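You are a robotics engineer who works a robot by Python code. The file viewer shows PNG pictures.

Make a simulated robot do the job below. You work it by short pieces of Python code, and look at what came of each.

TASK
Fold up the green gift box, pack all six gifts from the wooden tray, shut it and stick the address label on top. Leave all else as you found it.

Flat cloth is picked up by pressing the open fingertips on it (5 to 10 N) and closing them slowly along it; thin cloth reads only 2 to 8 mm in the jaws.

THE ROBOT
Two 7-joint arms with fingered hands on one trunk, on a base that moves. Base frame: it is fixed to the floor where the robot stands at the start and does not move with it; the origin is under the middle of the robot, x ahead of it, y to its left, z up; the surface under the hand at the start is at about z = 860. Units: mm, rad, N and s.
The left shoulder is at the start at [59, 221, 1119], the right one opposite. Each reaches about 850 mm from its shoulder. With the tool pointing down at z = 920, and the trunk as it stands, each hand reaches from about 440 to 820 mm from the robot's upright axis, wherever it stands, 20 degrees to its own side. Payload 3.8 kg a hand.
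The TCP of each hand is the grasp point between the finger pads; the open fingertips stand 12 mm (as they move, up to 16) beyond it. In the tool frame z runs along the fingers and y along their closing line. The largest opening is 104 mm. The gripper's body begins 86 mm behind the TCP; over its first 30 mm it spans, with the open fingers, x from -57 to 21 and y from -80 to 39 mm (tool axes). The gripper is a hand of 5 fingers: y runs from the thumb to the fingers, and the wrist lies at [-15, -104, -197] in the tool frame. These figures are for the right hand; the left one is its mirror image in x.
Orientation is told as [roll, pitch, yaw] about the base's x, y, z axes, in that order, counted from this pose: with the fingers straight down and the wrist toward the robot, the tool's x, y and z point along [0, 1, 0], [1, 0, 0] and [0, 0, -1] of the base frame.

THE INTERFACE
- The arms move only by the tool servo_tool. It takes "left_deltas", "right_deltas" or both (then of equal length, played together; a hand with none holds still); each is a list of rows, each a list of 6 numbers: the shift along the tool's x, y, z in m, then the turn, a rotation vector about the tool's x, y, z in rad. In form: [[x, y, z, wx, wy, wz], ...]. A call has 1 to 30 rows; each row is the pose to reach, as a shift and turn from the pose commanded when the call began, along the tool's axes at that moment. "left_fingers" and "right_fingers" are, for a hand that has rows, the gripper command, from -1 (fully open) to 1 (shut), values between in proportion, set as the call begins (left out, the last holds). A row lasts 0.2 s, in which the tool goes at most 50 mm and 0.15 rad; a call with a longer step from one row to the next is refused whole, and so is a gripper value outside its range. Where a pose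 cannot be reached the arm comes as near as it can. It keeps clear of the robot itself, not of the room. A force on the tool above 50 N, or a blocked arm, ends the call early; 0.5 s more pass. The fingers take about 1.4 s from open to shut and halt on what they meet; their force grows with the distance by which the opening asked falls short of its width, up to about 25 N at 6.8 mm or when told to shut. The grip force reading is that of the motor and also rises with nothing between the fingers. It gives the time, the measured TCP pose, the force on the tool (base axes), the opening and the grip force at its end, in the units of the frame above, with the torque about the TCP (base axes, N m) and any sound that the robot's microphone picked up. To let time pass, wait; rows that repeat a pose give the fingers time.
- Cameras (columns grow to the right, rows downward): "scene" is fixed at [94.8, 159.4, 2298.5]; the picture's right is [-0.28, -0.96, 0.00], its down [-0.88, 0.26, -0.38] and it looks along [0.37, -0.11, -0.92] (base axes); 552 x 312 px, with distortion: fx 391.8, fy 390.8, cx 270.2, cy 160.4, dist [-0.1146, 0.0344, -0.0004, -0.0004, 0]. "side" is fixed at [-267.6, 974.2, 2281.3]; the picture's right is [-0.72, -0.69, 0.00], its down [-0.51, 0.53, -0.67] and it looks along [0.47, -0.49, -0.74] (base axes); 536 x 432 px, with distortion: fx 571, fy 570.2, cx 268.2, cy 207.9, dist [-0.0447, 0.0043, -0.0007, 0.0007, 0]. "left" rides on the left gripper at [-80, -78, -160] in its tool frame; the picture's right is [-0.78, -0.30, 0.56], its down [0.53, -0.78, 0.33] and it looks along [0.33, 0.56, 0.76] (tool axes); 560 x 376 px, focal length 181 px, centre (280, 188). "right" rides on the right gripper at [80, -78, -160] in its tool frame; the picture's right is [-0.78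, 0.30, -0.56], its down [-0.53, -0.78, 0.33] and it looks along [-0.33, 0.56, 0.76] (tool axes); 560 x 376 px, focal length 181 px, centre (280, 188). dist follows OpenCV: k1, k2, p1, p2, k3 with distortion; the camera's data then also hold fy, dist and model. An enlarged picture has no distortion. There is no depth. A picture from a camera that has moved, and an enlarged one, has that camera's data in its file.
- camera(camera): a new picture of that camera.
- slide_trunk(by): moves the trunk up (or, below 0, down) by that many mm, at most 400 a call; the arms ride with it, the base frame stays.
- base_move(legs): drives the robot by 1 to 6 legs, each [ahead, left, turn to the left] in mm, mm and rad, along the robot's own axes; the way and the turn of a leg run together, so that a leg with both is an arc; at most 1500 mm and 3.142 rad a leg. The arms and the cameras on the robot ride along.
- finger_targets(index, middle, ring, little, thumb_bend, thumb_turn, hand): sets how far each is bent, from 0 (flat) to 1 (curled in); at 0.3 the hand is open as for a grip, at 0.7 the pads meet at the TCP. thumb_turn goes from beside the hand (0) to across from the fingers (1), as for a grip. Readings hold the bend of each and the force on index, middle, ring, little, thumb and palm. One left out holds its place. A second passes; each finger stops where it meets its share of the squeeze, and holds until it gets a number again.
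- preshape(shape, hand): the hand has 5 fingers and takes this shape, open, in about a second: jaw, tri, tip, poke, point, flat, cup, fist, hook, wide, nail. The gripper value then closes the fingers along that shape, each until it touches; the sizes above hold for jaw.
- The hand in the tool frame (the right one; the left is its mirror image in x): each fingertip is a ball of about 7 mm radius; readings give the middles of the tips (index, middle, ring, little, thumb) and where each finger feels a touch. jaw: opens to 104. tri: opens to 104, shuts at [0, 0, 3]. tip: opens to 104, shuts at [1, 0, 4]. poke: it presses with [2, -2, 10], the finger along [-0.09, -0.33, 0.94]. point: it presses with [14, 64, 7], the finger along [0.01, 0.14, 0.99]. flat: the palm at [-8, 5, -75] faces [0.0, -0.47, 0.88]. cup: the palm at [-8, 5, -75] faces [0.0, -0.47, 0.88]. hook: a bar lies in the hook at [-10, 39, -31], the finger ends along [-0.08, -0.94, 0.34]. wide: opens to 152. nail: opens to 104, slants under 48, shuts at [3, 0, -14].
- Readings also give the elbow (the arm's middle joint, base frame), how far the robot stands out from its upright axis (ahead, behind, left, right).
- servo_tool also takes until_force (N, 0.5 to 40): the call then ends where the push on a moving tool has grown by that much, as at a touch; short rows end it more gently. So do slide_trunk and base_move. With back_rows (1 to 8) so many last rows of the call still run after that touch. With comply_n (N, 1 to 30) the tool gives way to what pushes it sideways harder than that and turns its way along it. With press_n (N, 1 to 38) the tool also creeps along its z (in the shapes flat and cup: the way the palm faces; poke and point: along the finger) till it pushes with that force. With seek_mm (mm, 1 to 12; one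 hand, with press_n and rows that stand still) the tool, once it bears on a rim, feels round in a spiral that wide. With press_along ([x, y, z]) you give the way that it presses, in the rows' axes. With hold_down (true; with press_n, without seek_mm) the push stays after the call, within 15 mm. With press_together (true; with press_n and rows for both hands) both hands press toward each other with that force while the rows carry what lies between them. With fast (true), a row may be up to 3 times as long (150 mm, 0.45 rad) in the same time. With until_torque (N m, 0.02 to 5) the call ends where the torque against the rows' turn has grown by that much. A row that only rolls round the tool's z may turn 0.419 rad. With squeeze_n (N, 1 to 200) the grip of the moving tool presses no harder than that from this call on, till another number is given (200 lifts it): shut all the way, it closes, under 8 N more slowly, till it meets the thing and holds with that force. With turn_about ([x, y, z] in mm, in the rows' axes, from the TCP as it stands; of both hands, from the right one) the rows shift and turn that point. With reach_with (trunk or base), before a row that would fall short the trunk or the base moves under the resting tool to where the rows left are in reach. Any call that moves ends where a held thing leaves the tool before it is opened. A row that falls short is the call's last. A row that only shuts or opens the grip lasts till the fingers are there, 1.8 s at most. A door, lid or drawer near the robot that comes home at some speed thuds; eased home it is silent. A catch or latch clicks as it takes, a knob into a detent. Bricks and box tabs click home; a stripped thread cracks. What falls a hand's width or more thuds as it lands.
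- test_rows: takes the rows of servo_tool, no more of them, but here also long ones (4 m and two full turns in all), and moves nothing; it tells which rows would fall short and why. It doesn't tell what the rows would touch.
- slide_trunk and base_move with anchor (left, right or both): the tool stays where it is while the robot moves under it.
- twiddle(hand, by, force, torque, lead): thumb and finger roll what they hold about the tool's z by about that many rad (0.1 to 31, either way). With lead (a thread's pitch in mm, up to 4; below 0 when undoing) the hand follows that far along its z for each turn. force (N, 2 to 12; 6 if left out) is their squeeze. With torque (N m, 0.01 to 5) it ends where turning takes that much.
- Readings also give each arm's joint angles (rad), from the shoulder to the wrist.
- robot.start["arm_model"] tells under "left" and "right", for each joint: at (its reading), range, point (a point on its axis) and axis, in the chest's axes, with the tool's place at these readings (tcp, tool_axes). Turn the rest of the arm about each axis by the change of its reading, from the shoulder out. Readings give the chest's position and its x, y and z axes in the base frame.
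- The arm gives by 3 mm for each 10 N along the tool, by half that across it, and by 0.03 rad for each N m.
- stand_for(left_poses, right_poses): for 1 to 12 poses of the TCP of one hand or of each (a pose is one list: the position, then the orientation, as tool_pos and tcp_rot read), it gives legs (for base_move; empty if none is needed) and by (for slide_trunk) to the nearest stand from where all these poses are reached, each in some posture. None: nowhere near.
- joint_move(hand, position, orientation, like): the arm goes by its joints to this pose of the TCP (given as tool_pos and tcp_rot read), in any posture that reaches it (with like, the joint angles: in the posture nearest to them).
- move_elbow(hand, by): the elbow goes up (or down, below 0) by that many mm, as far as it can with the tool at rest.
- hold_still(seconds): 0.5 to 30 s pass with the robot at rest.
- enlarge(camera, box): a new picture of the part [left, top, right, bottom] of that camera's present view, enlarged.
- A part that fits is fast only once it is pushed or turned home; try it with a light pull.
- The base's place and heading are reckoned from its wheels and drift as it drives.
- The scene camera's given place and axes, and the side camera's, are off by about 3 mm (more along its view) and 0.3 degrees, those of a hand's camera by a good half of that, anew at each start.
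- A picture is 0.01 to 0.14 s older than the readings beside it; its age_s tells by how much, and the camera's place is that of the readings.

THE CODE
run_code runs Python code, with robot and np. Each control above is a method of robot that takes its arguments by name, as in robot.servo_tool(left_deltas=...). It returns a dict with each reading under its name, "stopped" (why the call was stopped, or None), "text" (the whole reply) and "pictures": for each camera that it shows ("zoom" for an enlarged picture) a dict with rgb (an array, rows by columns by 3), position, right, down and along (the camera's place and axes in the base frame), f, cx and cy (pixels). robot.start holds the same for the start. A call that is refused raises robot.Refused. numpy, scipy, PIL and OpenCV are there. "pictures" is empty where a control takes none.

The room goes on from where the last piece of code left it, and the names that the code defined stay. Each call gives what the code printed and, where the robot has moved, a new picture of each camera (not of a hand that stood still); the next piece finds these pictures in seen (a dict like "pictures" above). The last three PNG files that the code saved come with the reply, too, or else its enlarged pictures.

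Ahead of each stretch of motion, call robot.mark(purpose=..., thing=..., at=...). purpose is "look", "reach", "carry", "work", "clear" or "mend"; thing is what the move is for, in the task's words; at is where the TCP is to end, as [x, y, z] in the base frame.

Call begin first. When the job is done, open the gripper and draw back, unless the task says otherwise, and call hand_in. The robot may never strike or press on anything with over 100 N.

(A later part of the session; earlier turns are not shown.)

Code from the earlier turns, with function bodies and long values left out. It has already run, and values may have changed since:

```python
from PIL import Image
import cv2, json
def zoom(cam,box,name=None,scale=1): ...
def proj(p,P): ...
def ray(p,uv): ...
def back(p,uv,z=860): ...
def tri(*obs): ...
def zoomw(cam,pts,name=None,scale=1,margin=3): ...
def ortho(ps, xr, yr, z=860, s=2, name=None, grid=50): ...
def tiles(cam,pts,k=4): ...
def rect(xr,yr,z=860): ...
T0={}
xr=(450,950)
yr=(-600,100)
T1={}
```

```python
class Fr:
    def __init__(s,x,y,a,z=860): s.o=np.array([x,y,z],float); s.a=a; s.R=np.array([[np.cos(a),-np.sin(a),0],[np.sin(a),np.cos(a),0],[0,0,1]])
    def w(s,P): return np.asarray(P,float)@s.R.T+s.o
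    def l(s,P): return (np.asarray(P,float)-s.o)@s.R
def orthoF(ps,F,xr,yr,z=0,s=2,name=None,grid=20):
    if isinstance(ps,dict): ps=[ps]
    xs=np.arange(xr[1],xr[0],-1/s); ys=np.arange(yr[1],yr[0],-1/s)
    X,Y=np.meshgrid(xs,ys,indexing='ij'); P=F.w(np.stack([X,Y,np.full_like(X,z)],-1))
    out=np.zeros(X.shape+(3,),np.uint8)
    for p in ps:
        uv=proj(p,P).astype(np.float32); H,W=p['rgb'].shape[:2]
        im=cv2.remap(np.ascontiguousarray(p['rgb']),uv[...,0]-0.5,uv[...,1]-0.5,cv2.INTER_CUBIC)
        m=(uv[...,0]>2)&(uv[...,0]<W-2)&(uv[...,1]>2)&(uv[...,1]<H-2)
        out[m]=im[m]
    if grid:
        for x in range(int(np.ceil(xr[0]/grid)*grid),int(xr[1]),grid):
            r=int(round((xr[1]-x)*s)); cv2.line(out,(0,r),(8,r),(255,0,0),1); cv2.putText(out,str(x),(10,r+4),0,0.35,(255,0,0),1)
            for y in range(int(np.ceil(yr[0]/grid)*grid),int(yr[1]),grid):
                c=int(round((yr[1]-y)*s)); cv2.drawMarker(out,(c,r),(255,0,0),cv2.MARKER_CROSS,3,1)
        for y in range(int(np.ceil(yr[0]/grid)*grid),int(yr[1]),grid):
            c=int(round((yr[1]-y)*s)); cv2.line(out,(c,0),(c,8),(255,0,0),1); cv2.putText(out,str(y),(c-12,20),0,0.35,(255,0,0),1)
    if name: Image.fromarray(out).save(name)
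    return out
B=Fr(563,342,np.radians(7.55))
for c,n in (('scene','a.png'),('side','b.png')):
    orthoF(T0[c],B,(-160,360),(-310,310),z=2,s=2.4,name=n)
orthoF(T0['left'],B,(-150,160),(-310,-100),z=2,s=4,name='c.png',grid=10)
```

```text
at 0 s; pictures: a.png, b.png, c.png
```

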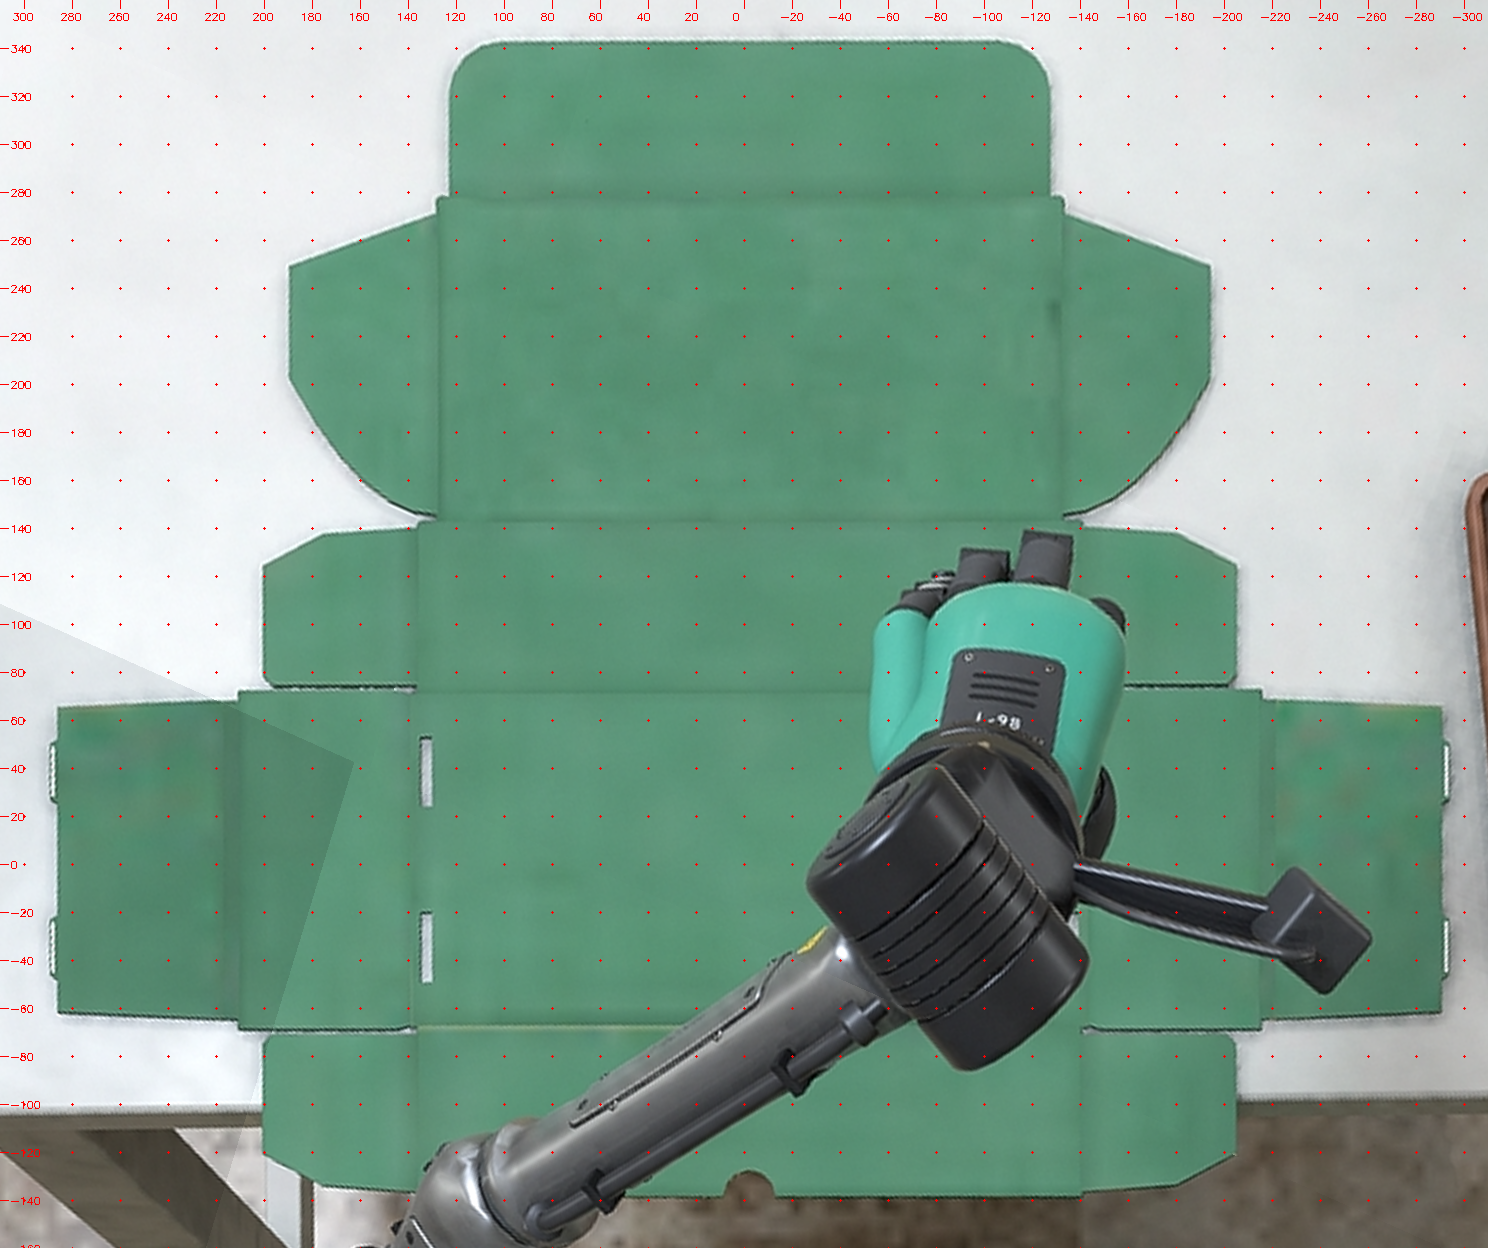

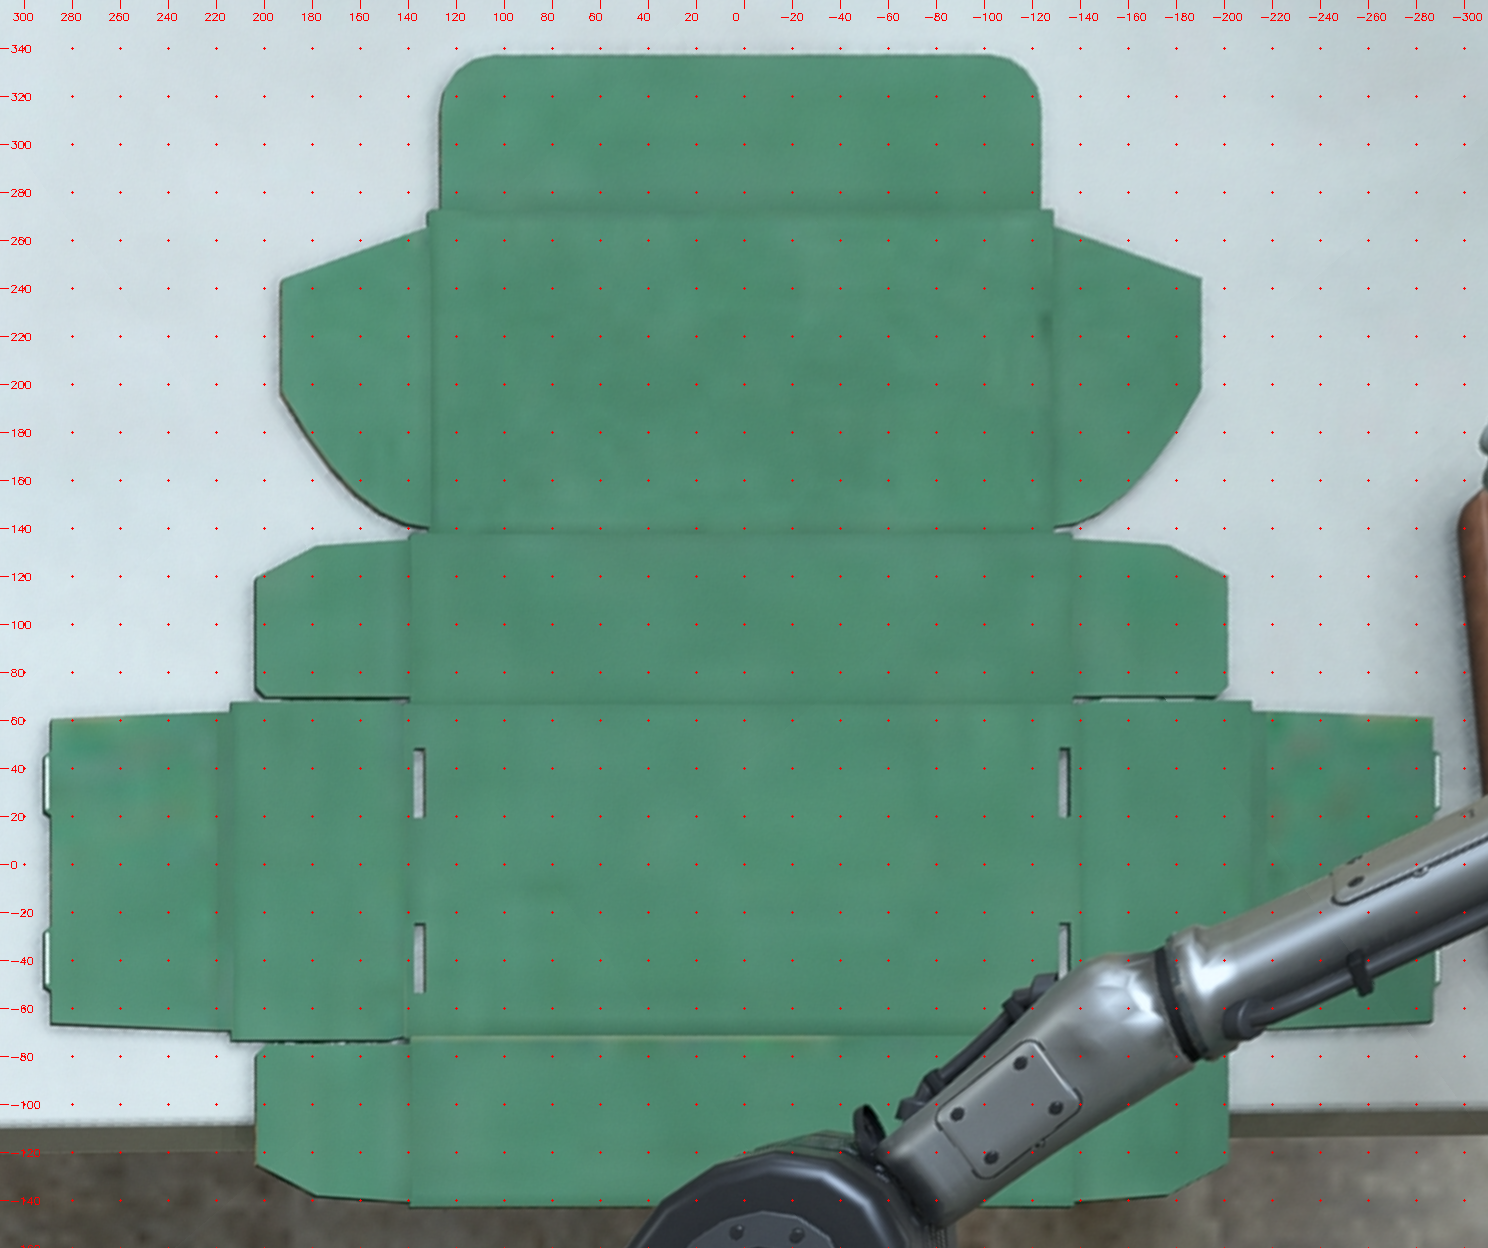

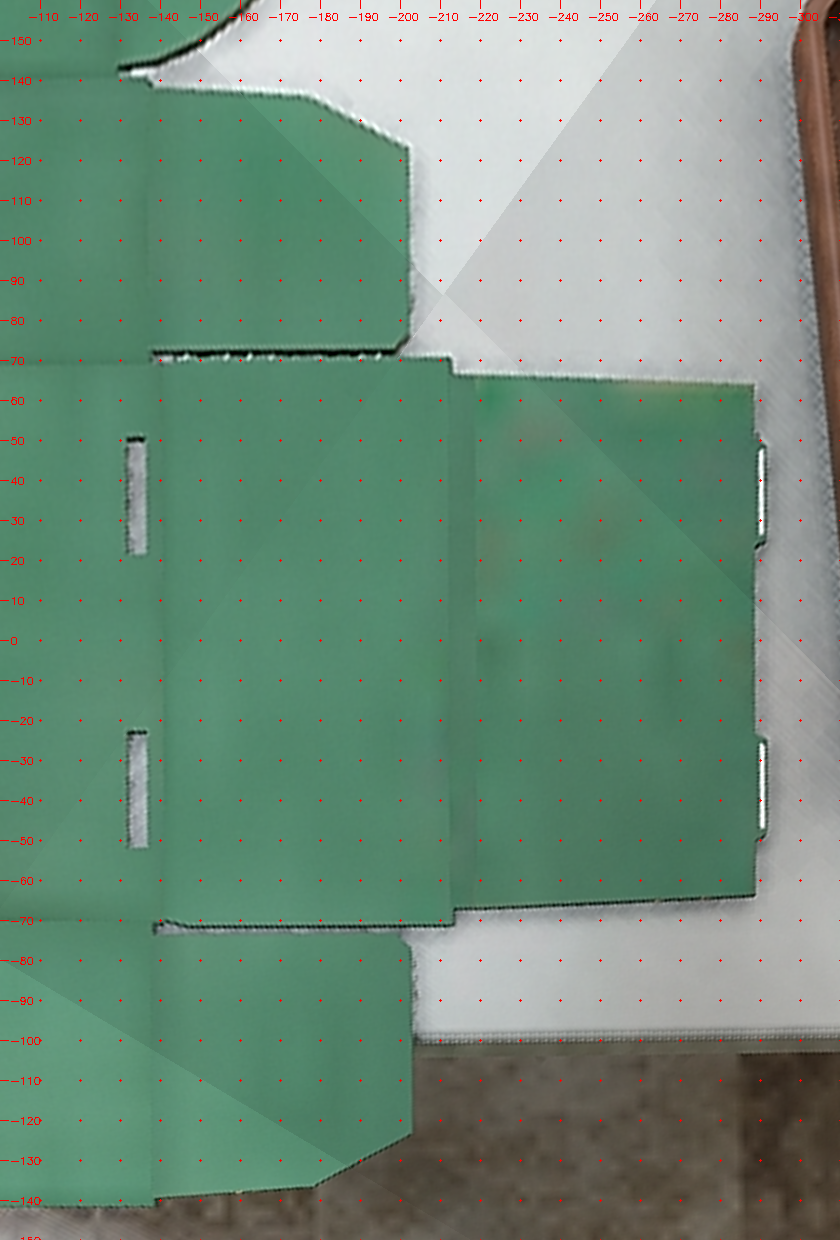

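```python
T0['right']=tiles('right',B.w(rect((-160,360),(-310,100),0)),5)
orthoF(T0['right'],B,(-160,360),(-310,100),z=2,s=2.4,name='a.png')
T0['left']=tiles('left',B.w(rect((-160,360),(-310,310),0)),5)
orthoF(T0['left'],B,(-160,360),(-310,310),z=2,s=2.4,name='b.png')
zoomw('right',B.w(rect((60,350),(-300,-100),0)),'c.png',2)
```

```text
at 0 s; pictures: a.png, b.png, c.png
```

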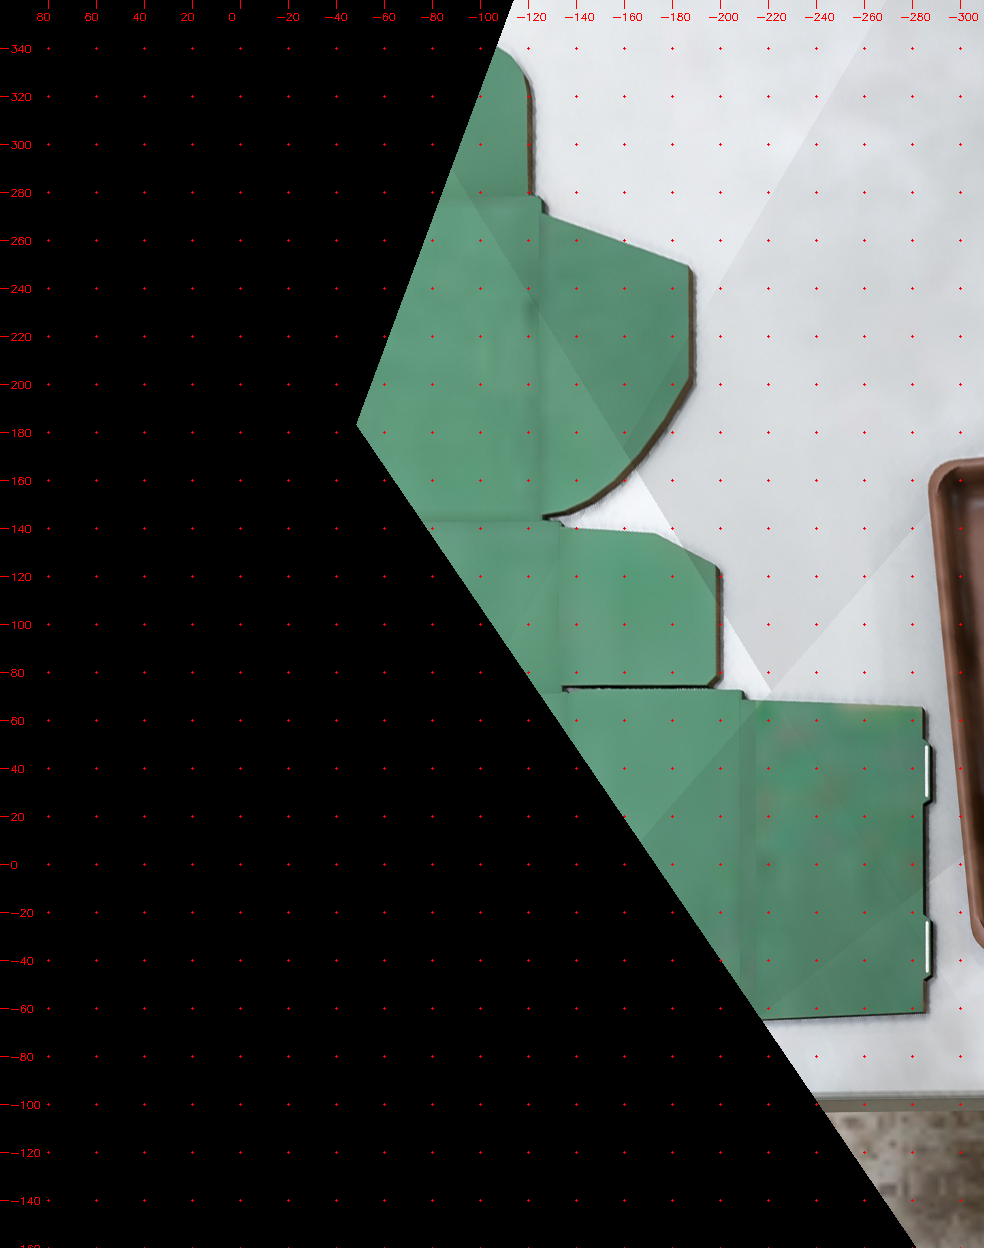

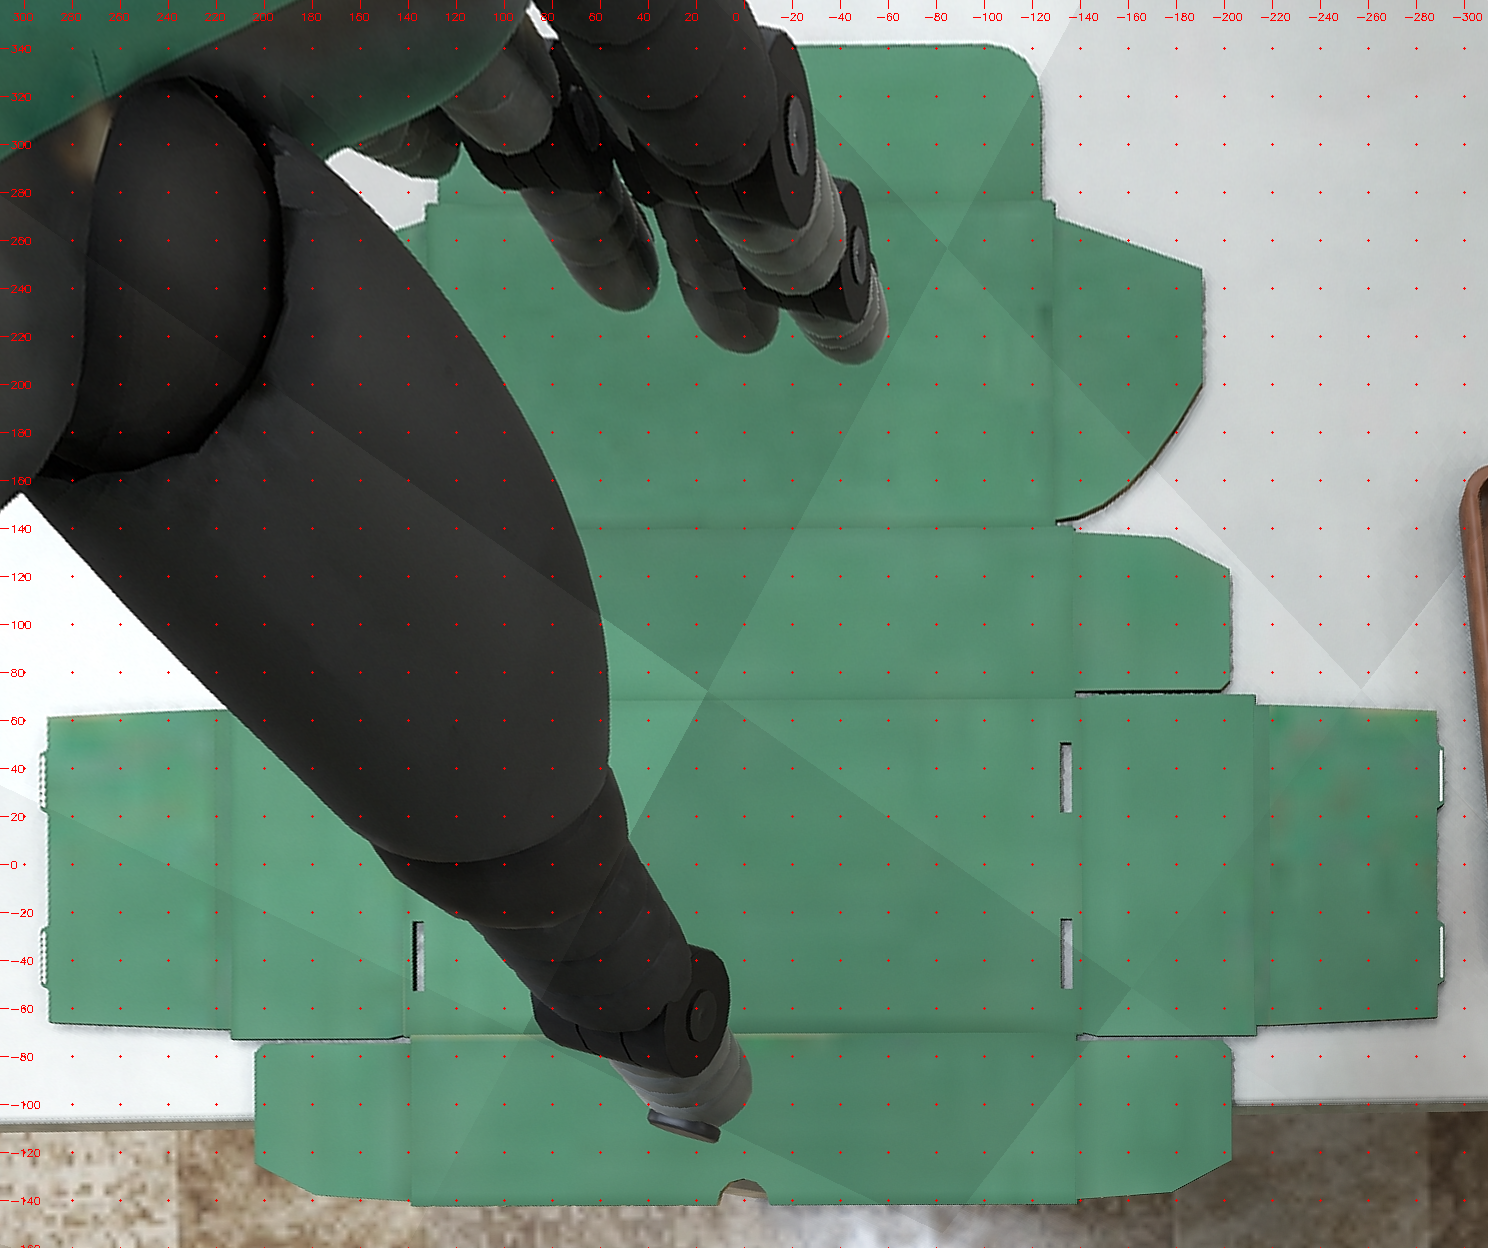

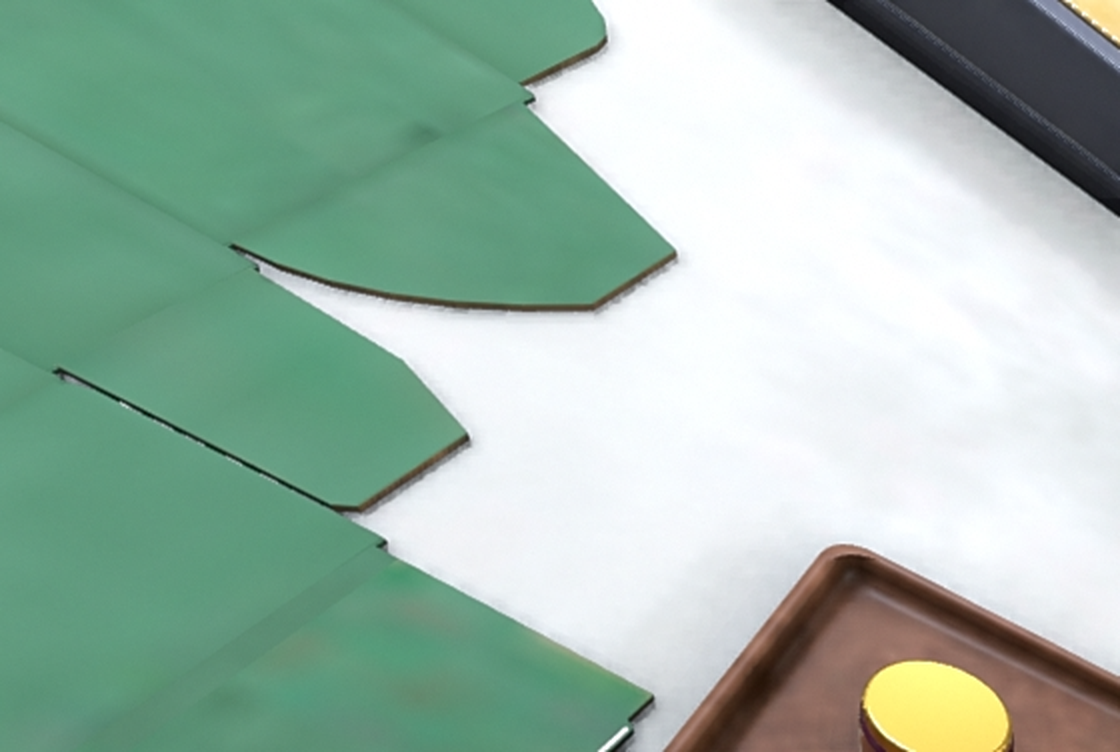

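```python
from scipy.spatial.transform import Rotation as Ro, Slerp
from scipy.optimize import least_squares
R0=np.array([[0,1,0],[1,0,0],[0,0,-1]],float).T
def rpy2R(r): return Ro.from_euler('xyz',r).as_matrix()@R0
def R2rpy(R): return Ro.from_matrix(R@R0.T).as_euler('xyz')
AM=robot.start['arm_model']
def fk(h,q,cp,cR):
    m=AM[h]; R=np.eye(3); t=np.zeros(3); pts=[]
    for i in range(7):
        a=np.array(m['axis'][i]); a/=np.linalg.norm(a); p=np.array(m['point'][i])
        pts.append(R@p+t)
        Ri=Ro.from_rotvec(a*(q[i]-m['at'][i])).as_matrix()
        t=R@(p-Ri@p)+t; R=R@Ri
    P=R@np.array(m['tcp'])+t; Rt=R@np.array(m['tool_axes']).T
    return cR@P+cp, cR@Rt, np.array(pts)@cR.T+cp
S=robot.start
cp=np.array(S['chest position']); cR=np.array(S['chest axes']).T
for h in ('left','right'):
    P,R,pts=fk(h,S[h+'_joint angles'],cp,cR); print(P.round(1),R2rpy(R).round(3)); print(pts.round(0))
zoom('side',[335,45,425,130],'a.png',2)
zoom('side',[220,135,320,215],'b.png',2)
zoom('side',[290,140,536,432],'c.png',2)
```

```text
[ 498.9  207.4 1148.9] [-0.001  0.     0.001]
[[  59.  152. 1119.]
 [  59.  221. 1119.]
 [ 119.  284. 1110.]
 [ 275.  419. 1111.]
 [ 330.  367. 1189.]
 [ 394.  223. 1346.]
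 [ 428.  223. 1302.]]
[ 510.1 -261.6 1152.3] [-0.    -0.     0.001]
[[  59. -152. 1119.]
 [  59. -221. 1119.]
 [ 110. -292. 1111.]
 [ 248. -445. 1115.]
 [ 313. -405. 1192.]
 [ 406. -277. 1350.]
 [ 439. -277. 1306.]]
at 0 s; pictures: a.png, b.png, c.png
```

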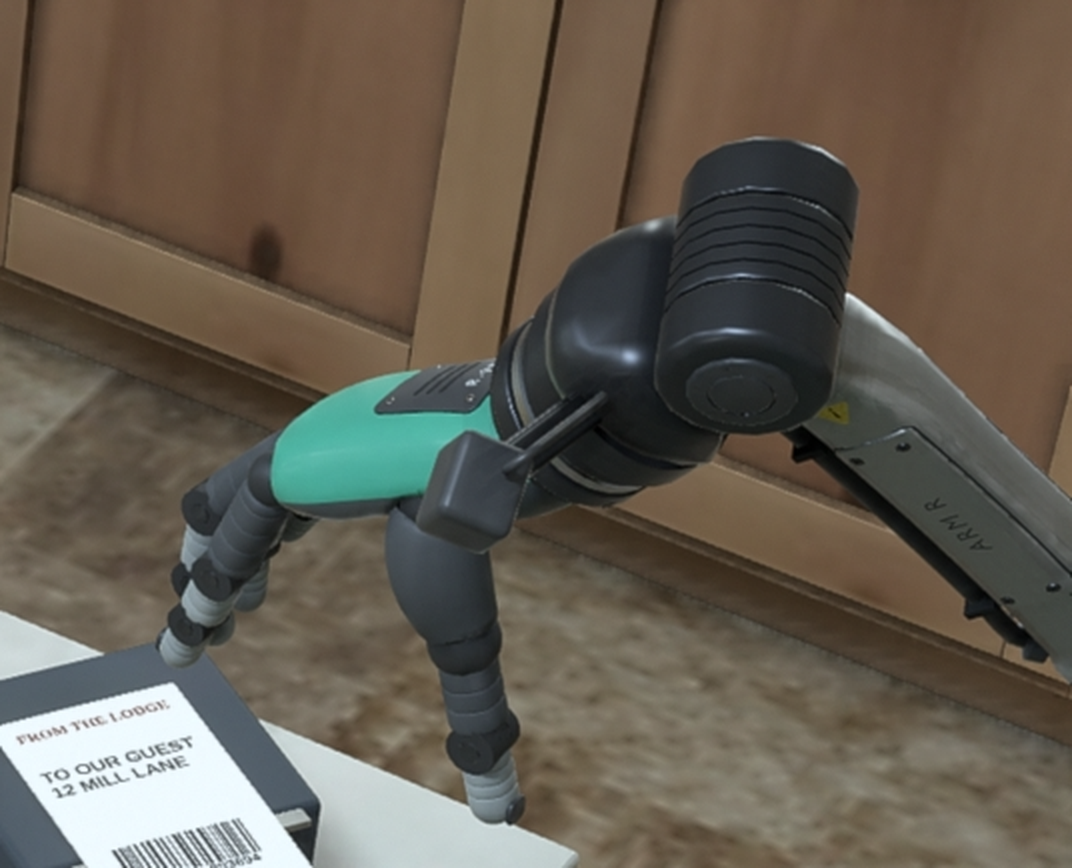

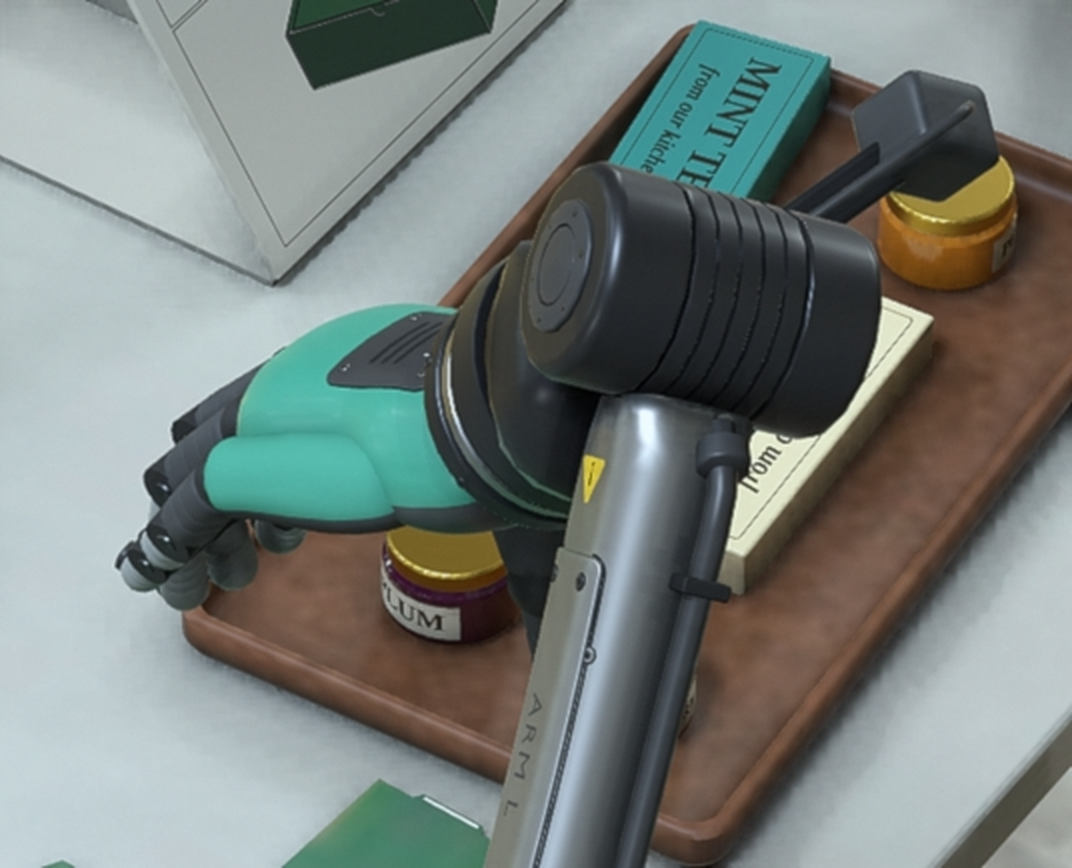

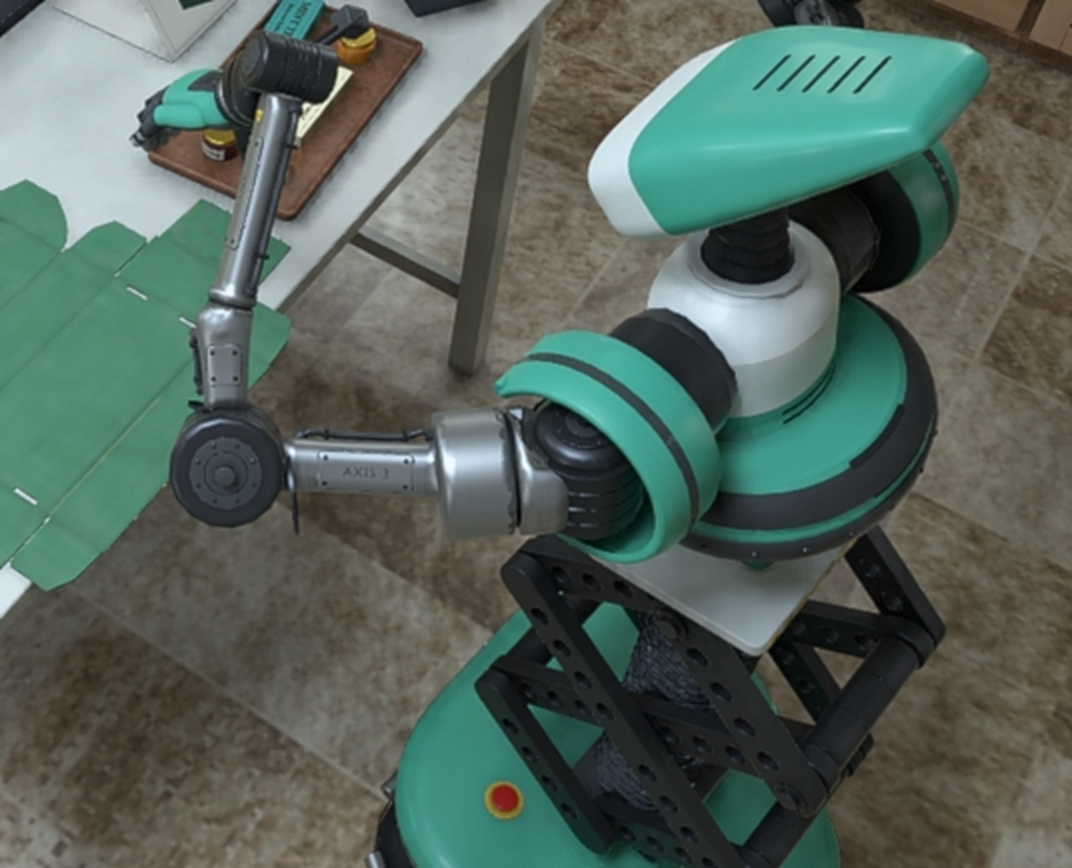

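```python
def Rx(a): return Ro.from_euler('x',a,degrees=True).as_matrix()
def Ry(a): return Ro.from_euler('y',a,degrees=True).as_matrix()
def Rz(a): return Ro.from_euler('z',a,degrees=True).as_matrix()
LAST=dict(robot.start)
def meas(h,r=None):
    r=r or LAST
    return np.array(r[h+'_tool_pos'],float), rpy2R(r[h+'_tcp_rot'])
CMD={h:meas(h) for h in ('left','right')}
def rows_for(h,poses,frm=None):
    Pc,Rc=frm or CMD[h]
    return [list(map(float,np.r_[Rc.T@(P-Pc)/1000, Ro.from_matrix(Rc.T@R).as_rotvec()])) for P,R in poses]
def ik(h,P,R,q0,cp,cR,wel=0.0):
    lo,hi=np.array(AM[h]['range']).T
    def f(q):
        p,r,pts=fk(h,q,cp,cR)
        return np.r_[(p-P)/100,Ro.from_matrix(R.T@r).as_rotvec()*2,0.02*(q-q0)]
    s=least_squares(f,np.clip(q0,lo+.011,hi-.011),bounds=(lo+.01,hi-.01))
    return s.x,np.linalg.norm(s.fun[:6])
def pinch_pose(th,psi=35,v=-30,hinge=(70,0,3),rad=190,lag=0):
    Rb=np.array([[-np.sin(np.radians(psi)),np.cos(np.radians(psi)),0],[0,0,1],[np.cos(np.radians(psi)),np.sin(np.radians(psi)),0]]).T
    P=np.array(hinge)+Ry(th)@np.array([-rad,v,0])
    return P,Ry(th+lag)@Rb
def down(P,yaw,pitch=0,roll=0): return np.array(P,float), Rz(yaw)@Ry(-pitch)@Rx(roll)@R0
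def virt(pose,st):  # box-frame pose -> present base frame as if robot stood at st=(u,v,heading deg)
    P,R=pose; Q=Rz(-st[2]); return Q@(P-np.array([st[0],st[1],0]))+[0,0,860], Q@R
for st in [(-560,0,0),(-520,30,0),(-520,60,-10)]:
  for psi in (20,45):
    poses=[virt(pinch_pose(t,psi),st) for t in (0,20,40,60,80,100,115)]
    r=robot.test_rows(right_deltas=rows_for('right',poses)); print(st,psi,r['text'][:600])
  poses=[virt(down((115,100,14),-70),st),virt(down((115,200,200),-70),st),virt(down((0,110,14),-90),st)]
  r=robot.test_rows(left_deltas=rows_for('left',poses)); print(st,'L',r['text'][:600])
print(r.keys())
```

```text
(-560, 0, 0) 20 right hand would fall short: row 1, 2, 3, 4, 7 (row 1: joint 4 at its end (1 is at the shoulder); short by 252.0 mm and 1.065 rad; no clear posture reaches the last pose from here; it does with the base 100.0 mm ahead and 0.0 to the left; it does with the tool turned by [0.279, -0.349, -0.279] rad about the base axes; with reach_with the robot looks for a place from which the rows are in reach)
right fingertips at the last pose, as now bent (base frame): [[762.0, -23.0, 1011.0], [760.0, -39.0, 1005.0], [759.0, -56.0, 1003.0], [762.0, -77.0, 1015.0], [655.0, -29.0, 1060.0]]
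(-560, 0, 0) 45 right hand would fall short: row 1, 2 (row 1: joint 4 at its end (1 is at the shoulder); short by 237.0 mm and 1.065 rad; another posture of the arm reaches the last pose; with reach_with the robot looks for a place from which the rows are in reach)
right fingertips at the last pose, as now bent (base frame): [[763.0, -23.0, 1014.0], [758.0, -35.0, 1002.0], [754.0, -49.0, 994.0], [754.0, -73.0, 997.0], [655.0, -28.0, 1060.0]]
(-560, 0, 0) L every row is in reach
left fingertips at the last pose, as now bent (base frame): [[553.0, 50.0, 871.0], [570.0, 49.0, 870.0], [587.0, 48.0, 874.0], [602.0, 51.0, 893.0], [559.0, 167.0, 871.0]]
(-520, 30, 0) 20 right hand would fall short: row 1, 2, 3, 4 (row 1: joint 4 at its end (1 is at the shoulder); short by 258.0 mm and 1.117 rad; another posture of the arm reaches the last pose; with reach_with the robot looks for a place from which the rows are in reach)
right fingertips at the last pose, as now bent (base frame): [[722.0, -53.0, 1011.0], [720.0, -69.0, 1005.0], [719.0, -86.0, 1003.0], [722.0, -107.0, 1015.0], [615.0, -59.0, 1060.0]]
(-520, 30, 0) 45 right hand would fall short: row 1, 2, 3, 4 (row 1: joint 4 at its end (1 is at the shoulder); short by 247.0 mm and 1.134 rad; another posture of the arm reaches the last pose; with reach_with the robot looks for a place from which the rows are in reach)
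right fingertips at the last pose, as now bent (base frame): [[723.0, -53.0, 1014.0], [718.0, -65.0, 1002.0], [714.0, -79.0, 994.0], [714.0, -103.0, 997.0], [615.0, -58.0, 1060.0]]
(-520, 30, 0) L every row is in reach
left fingertips at the last pose, as now bent (base frame): [[513.0, 20.0, 871.0], [530.0, 19.0, 870.0], [547.0, 18.0, 874.0], [562.0, 21.0, 893.0], [519.0, 137.0, 871.0]]
(-520, 60, -10) 20 right hand would fall short: row 1, 2, 3, 4, 7 (row 1: joint 4 at its end (1 is at the shoulder); short by 268.0 mm and 1.134 rad; no clear posture reaches the last pose from here; it does with the base 100.0 mm ahead and 0.0 to the left; it does with the tool turned by [0.332, -0.297, -0.279] rad about the base axes; with reach_with the robot looks for a place from which the rows are in reach)
right fingertips at the last pose, as now bent (base frame): [[725.0, 44.0, 1011.0], [726.0, 28.0, 1005.0], [728.0, 11.0, 1003.0], [735.0, -9.0, 1015.0], [621.0, 19.0, 1060.0]]
(-520, 60, -10) 45 right hand would fall short: row 1, 2, 3 (row 1: joint 4 at its end (1 is at the shoulder); short by 250.0 mm and 1.134 rad; another posture of the arm reaches the last pose; with reach_with the robot looks for a place from which the rows are in reach)
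right fingertips at the last pose, as now bent (base frame): [[726.0, 44.0, 1014.0], [724.0, 32.0, 1002.0], [723.0, 16.0, 994.0], [726.0, -7.0, 997.0], [621.0, 20.0, 1060.0]]
(-520, 60, -10) L every row is in reach
left fingertips at the last pose, as now bent (base frame): [[507.0, 80.0, 871.0], [524.0, 82.0, 870.0], [541.0, 84.0, 874.0], [555.0, 89.0, 893.0], [493.0, 196.0, 871.0]]
dict_keys(['stopped', 'text', 'every row is in reach', 'left fingertips at the last pose, as now bent (base frame)', 'pictures'])
at 0 s; pictures: scene, side
```

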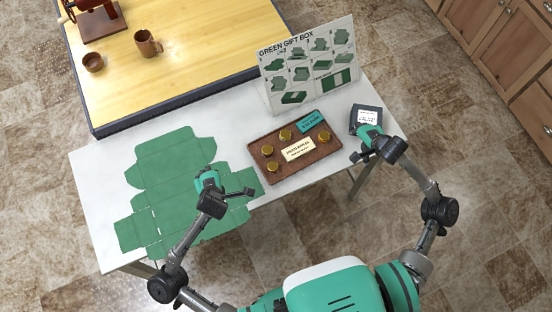

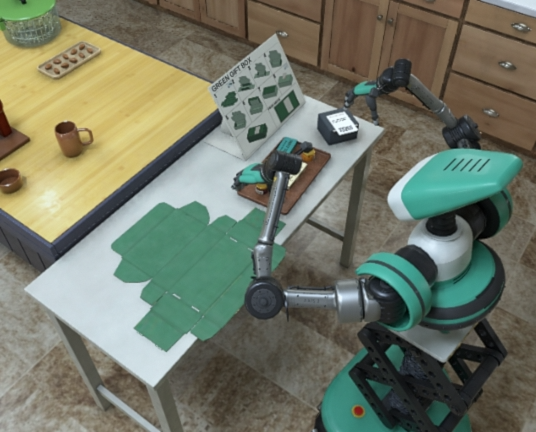

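```python
q=np.array(S['right_joint angles'])
for q4 in (0.04,0.5,1,1.5,2,2.3,2.51):
    qq=q.copy(); qq[3]=q4; pts=fk('right',qq,cp,cR)[2]; print(q4,np.linalg.norm(pts[5]-pts[1]).round())
def short(r): return r['text'].split('\n')[0][:330]
for st in [(-640,0,0),(-600,0,0),(-560,0,0),(-560,80,0)]:
  for psi in (30,55):
    poses=[virt(pinch_pose(t,psi),st) for t in (90,75,60,45,30,15,5,0)]
    r=robot.test_rows(right_deltas=rows_for('right',poses)); print(st,psi,short(r))
```

```text
0.04 621.0
0.5 615.0
1 573.0
1.5 495.0
2 386.0
2.3 309.0
2.51 251.0
(-640, 0, 0) 30 right hand would fall short: row 4, 5, 6, 7, 8 (row 4: joint 5 at its end (1 is at the shoulder); short by 29.0 mm and 0.157 rad; another posture of the arm reaches the last pose; with reach_with the robot looks for a place from which the rows are in reach)
(-640, 0, 0) 55 every row is in reach
(-600, 0, 0) 30 right hand would fall short: row 4, 5, 6, 7, 8 (row 4: joint 5 at its end (1 is at the shoulder); short by 34.0 mm and 0.192 rad; another posture of the arm reaches the last pose; with reach_with the robot looks for a place from which the rows are in reach)
(-600, 0, 0) 55 every row is in reach
(-560, 0, 0) 30 right hand would fall short: row 4, 5, 6, 7, 8 (row 4: joint 5 at its end (1 is at the shoulder); short by 39.0 mm and 0.209 rad; another posture of the arm reaches the last pose; with reach_with the robot looks for a place from which the rows are in reach)
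(-560, 0, 0) 55 every row is in reach
(-560, 80, 0) 30 right hand would fall short: row 7, 8 (row 7: joint 5, 7 at its end (1 is at the shoulder); short by 9.0 mm and 0.052 rad; another posture of the arm reaches the last pose; with reach_with the robot looks for a place from which the rows are in reach)
(-560, 80, 0) 55 every row is in reach
at 0 s; pictures: scene, side
```

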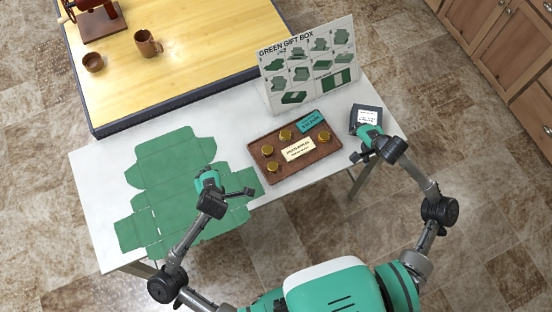

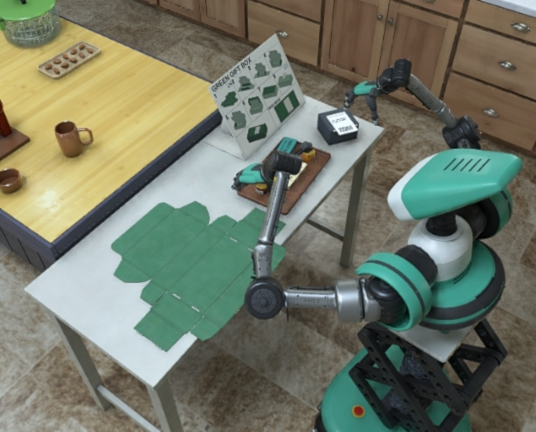

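```python
MY=np.diag([1,-1,1.]); MX=np.diag([-1,1,1.])
def mir(pose): return MY@pose[0], MY@pose[1]@MX
def interp(a,b,n):
    sl=Slerp([0,1],Ro.from_matrix([a[1],b[1]]))
    return [(a[0]+(b[0]-a[0])*t, sl(t).as_matrix()) for t in np.linspace(0,1,n+1)[1:]]
def follow(h,poses,q0,start,cp=cp,cR=cR,pr=True):
    q=np.array(q0); prev=start; out=[]
    for p in poses:
        for x in interp(prev,p,4): q,e=ik(h,x[0],x[1],q,cp,cR)
        prev=p; pts=fk(h,q,cp,cR)[2]; out.append(q)
        if pr: print('  ',q.round(2),round(e,3),'elb',pts[3].round(),'wr',pts[5].round())
    return out
for st in [(-560,0,0),(-520,0,0),(-520,-50,0)]:
  for psi in (15,30):
    poses=[virt(mir(pinch_pose(t,psi,v=-30)),st) for t in (60,45,30,15,5,0,30,60,90,105,120)]
    r=robot.test_rows(left_deltas=rows_for('left',poses)); print(st,psi,short(r))
  poses=[virt(down((115,-200,200),70),st),virt(down((115,-100,14),70),st),virt(down((115,-200,200),70),st),virt(down((0,-110,14),90),st),virt(down((0,-210,60),120),st)]
  r=robot.test_rows(right_deltas=rows_for('right',poses)); print(st,'R',short(r))
st=(-540,0,0)
_=follow('left',[virt(mir(pinch_pose(t,30,v=-30)),st) for t in (60,30,0,30,60,90,115)],S['left_joint angles'],CMD['left'])
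print()
_=follow('right',[virt(down((115,-200,200),70),st),virt(down((115,-100,14),70),st),virt(down((0,-110,14),90),st),virt(down((0,-210,60),120),st)],S['right_joint angles'],CMD['right'])
```

```text
(-560, 0, 0) 15 left hand would fall short: row 11 (row 11: the arm is stretched; short by 36.0 mm and 0.192 rad; no clear posture reaches the last pose from here; it does with the base 200.0 mm ahead and 0.0 to the left; with reach_with the robot looks for a place from which the rows are in reach)
(-560, 0, 0) 30 left hand would fall short: row 11 (row 11: the arm is stretched; short by 25.0 mm and 0.14 rad; no clear posture reaches the last pose from here; it does with the base 100.0 mm ahead and 0.0 to the left; it does with the tool turned by [0.14, -0.454, 0.227] rad about the base axes; with reach_with the robot looks for a place fr
(-560, 0, 0) R right hand would fall short: row 1, 2, 3, 4, 5 (row 1: joint 7 at its end (1 is at the shoulder); short by 119.0 mm and 0.733 rad; another posture of the arm reaches the last pose; with reach_with the robot looks for a place from which the rows are in reach)
(-520, 0, 0) 15 left hand would fall short: row 2, 3, 4, 5, 8, 9, 11 (row 2: joint 4 at its end (1 is at the shoulder); short by 22.0 mm and 0.122 rad; no clear posture reaches the last pose from here; it does with the base 100.0 mm ahead and 0.0 to the left; it does with the tool turned by [0.07, -0.506, 0.122] rad about the base axes; with re
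(-520, 0, 0) 30 left hand would fall short: row 2, 3, 4, 5, 8, 9, 11 (row 2: joint 4 at its end (1 is at the shoulder); short by 25.0 mm and 0.14 rad; the last pose is in reach with the trunk moved by -50.0 mm; with reach_with the robot looks for a place from which the rows are in reach)
(-520, 0, 0) R right hand would fall short: row 1, 2, 3, 4, 5 (row 1: joint 7 at its end (1 is at the shoulder); short by 97.0 mm and 0.716 rad; another posture of the arm reaches the last pose; with reach_with the robot looks for a place from which the rows are in reach)
(-520, -50, 0) 15 left hand would fall short: row 2, 3, 4, 5, 6, 7, 8, 11 (row 2: joint 4 at its end (1 is at the shoulder); short by 41.0 mm and 0.227 rad; no clear posture reaches the last pose from here; it does with the base 100.0 mm ahead and 0.0 to the left; it does with the tool turned by [0.07, -0.506, 0.122] rad about the base axes; with
(-520, -50, 0) 30 left hand would fall short: row 2, 3, 4, 5, 6, 7, 8, 11 (row 2: joint 4 at its end (1 is at the shoulder); short by 38.0 mm and 0.209 rad; the last pose is in reach with the trunk moved by -50.0 mm; with reach_with the robot looks for a place from which the rows are in reach)
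(-520, -50, 0) R right hand would fall short: row 1, 2, 3, 4, 5 (row 1: joint 7 at its end (1 is at the shoulder); short by 105.0 mm and 0.663 rad; another posture of the arm reaches the last pose; with reach_with the robot looks for a place from which the rows are in reach)
   [ 0.91  0.78 -0.74  2.35  0.37 -1.13  1.27] 0.0 elb [225. 411. 969.] wr [ 343.  142. 1117.]
   [ 0.24  0.86 -0.81  2.45 -1.01 -0.69  1.75] 0.0 elb [ 93. 428. 913.] wr [252. 142. 949.]
   [ 0.33  0.76 -1.17  1.86 -2.19 -1.12  2.54] 0.0 elb [107. 402. 893.] wr [257. 142. 759.]
   [ 0.41  0.94 -0.97  2.45 -1.02 -0.79  1.85] 0.0 elb [120. 443. 937.] wr [252. 142. 949.]
   [ 1.04  0.86 -0.87  2.35  0.38 -1.09  1.38] 0.0 elb [230. 428. 999.] wr [ 343.  142. 1117.]
   [ 1.4   0.53 -0.84  1.65  1.03 -1.36  1.06] 0.0 elb [ 313.  351. 1050.] wr [ 506.  142. 1216.]
   [ 1.79  0.02 -0.84  0.37  1.21 -1.49  0.58] 0.002 elb [ 350.  203. 1152.] wr [ 664.  142. 1227.]

   [ 2.38  0.85 -2.1   1.73 -1.57  0.71 -2.99] 1.334 elb [ 238. -424. 1232.] wr [ 497. -221. 1216.]
   [ 2.21  0.49 -2.45  1.6  -1.57  0.2  -2.99] 0.868 elb [ 307. -341. 1219.] wr [ 524. -166. 1045.]
   [ 2.37  0.64 -2.56  2.   -1.86  0.16 -2.99] 0.988 elb [ 271. -381. 1243.] wr [ 435. -178. 1042.]
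   [ 1.67  0.22 -2.56  0.04 -2.85 -2.   -2.06] 0.865 elb [ 345. -270. 1073.] wr [ 664. -350. 1062.]
at 0 s; pictures: scene, side
```

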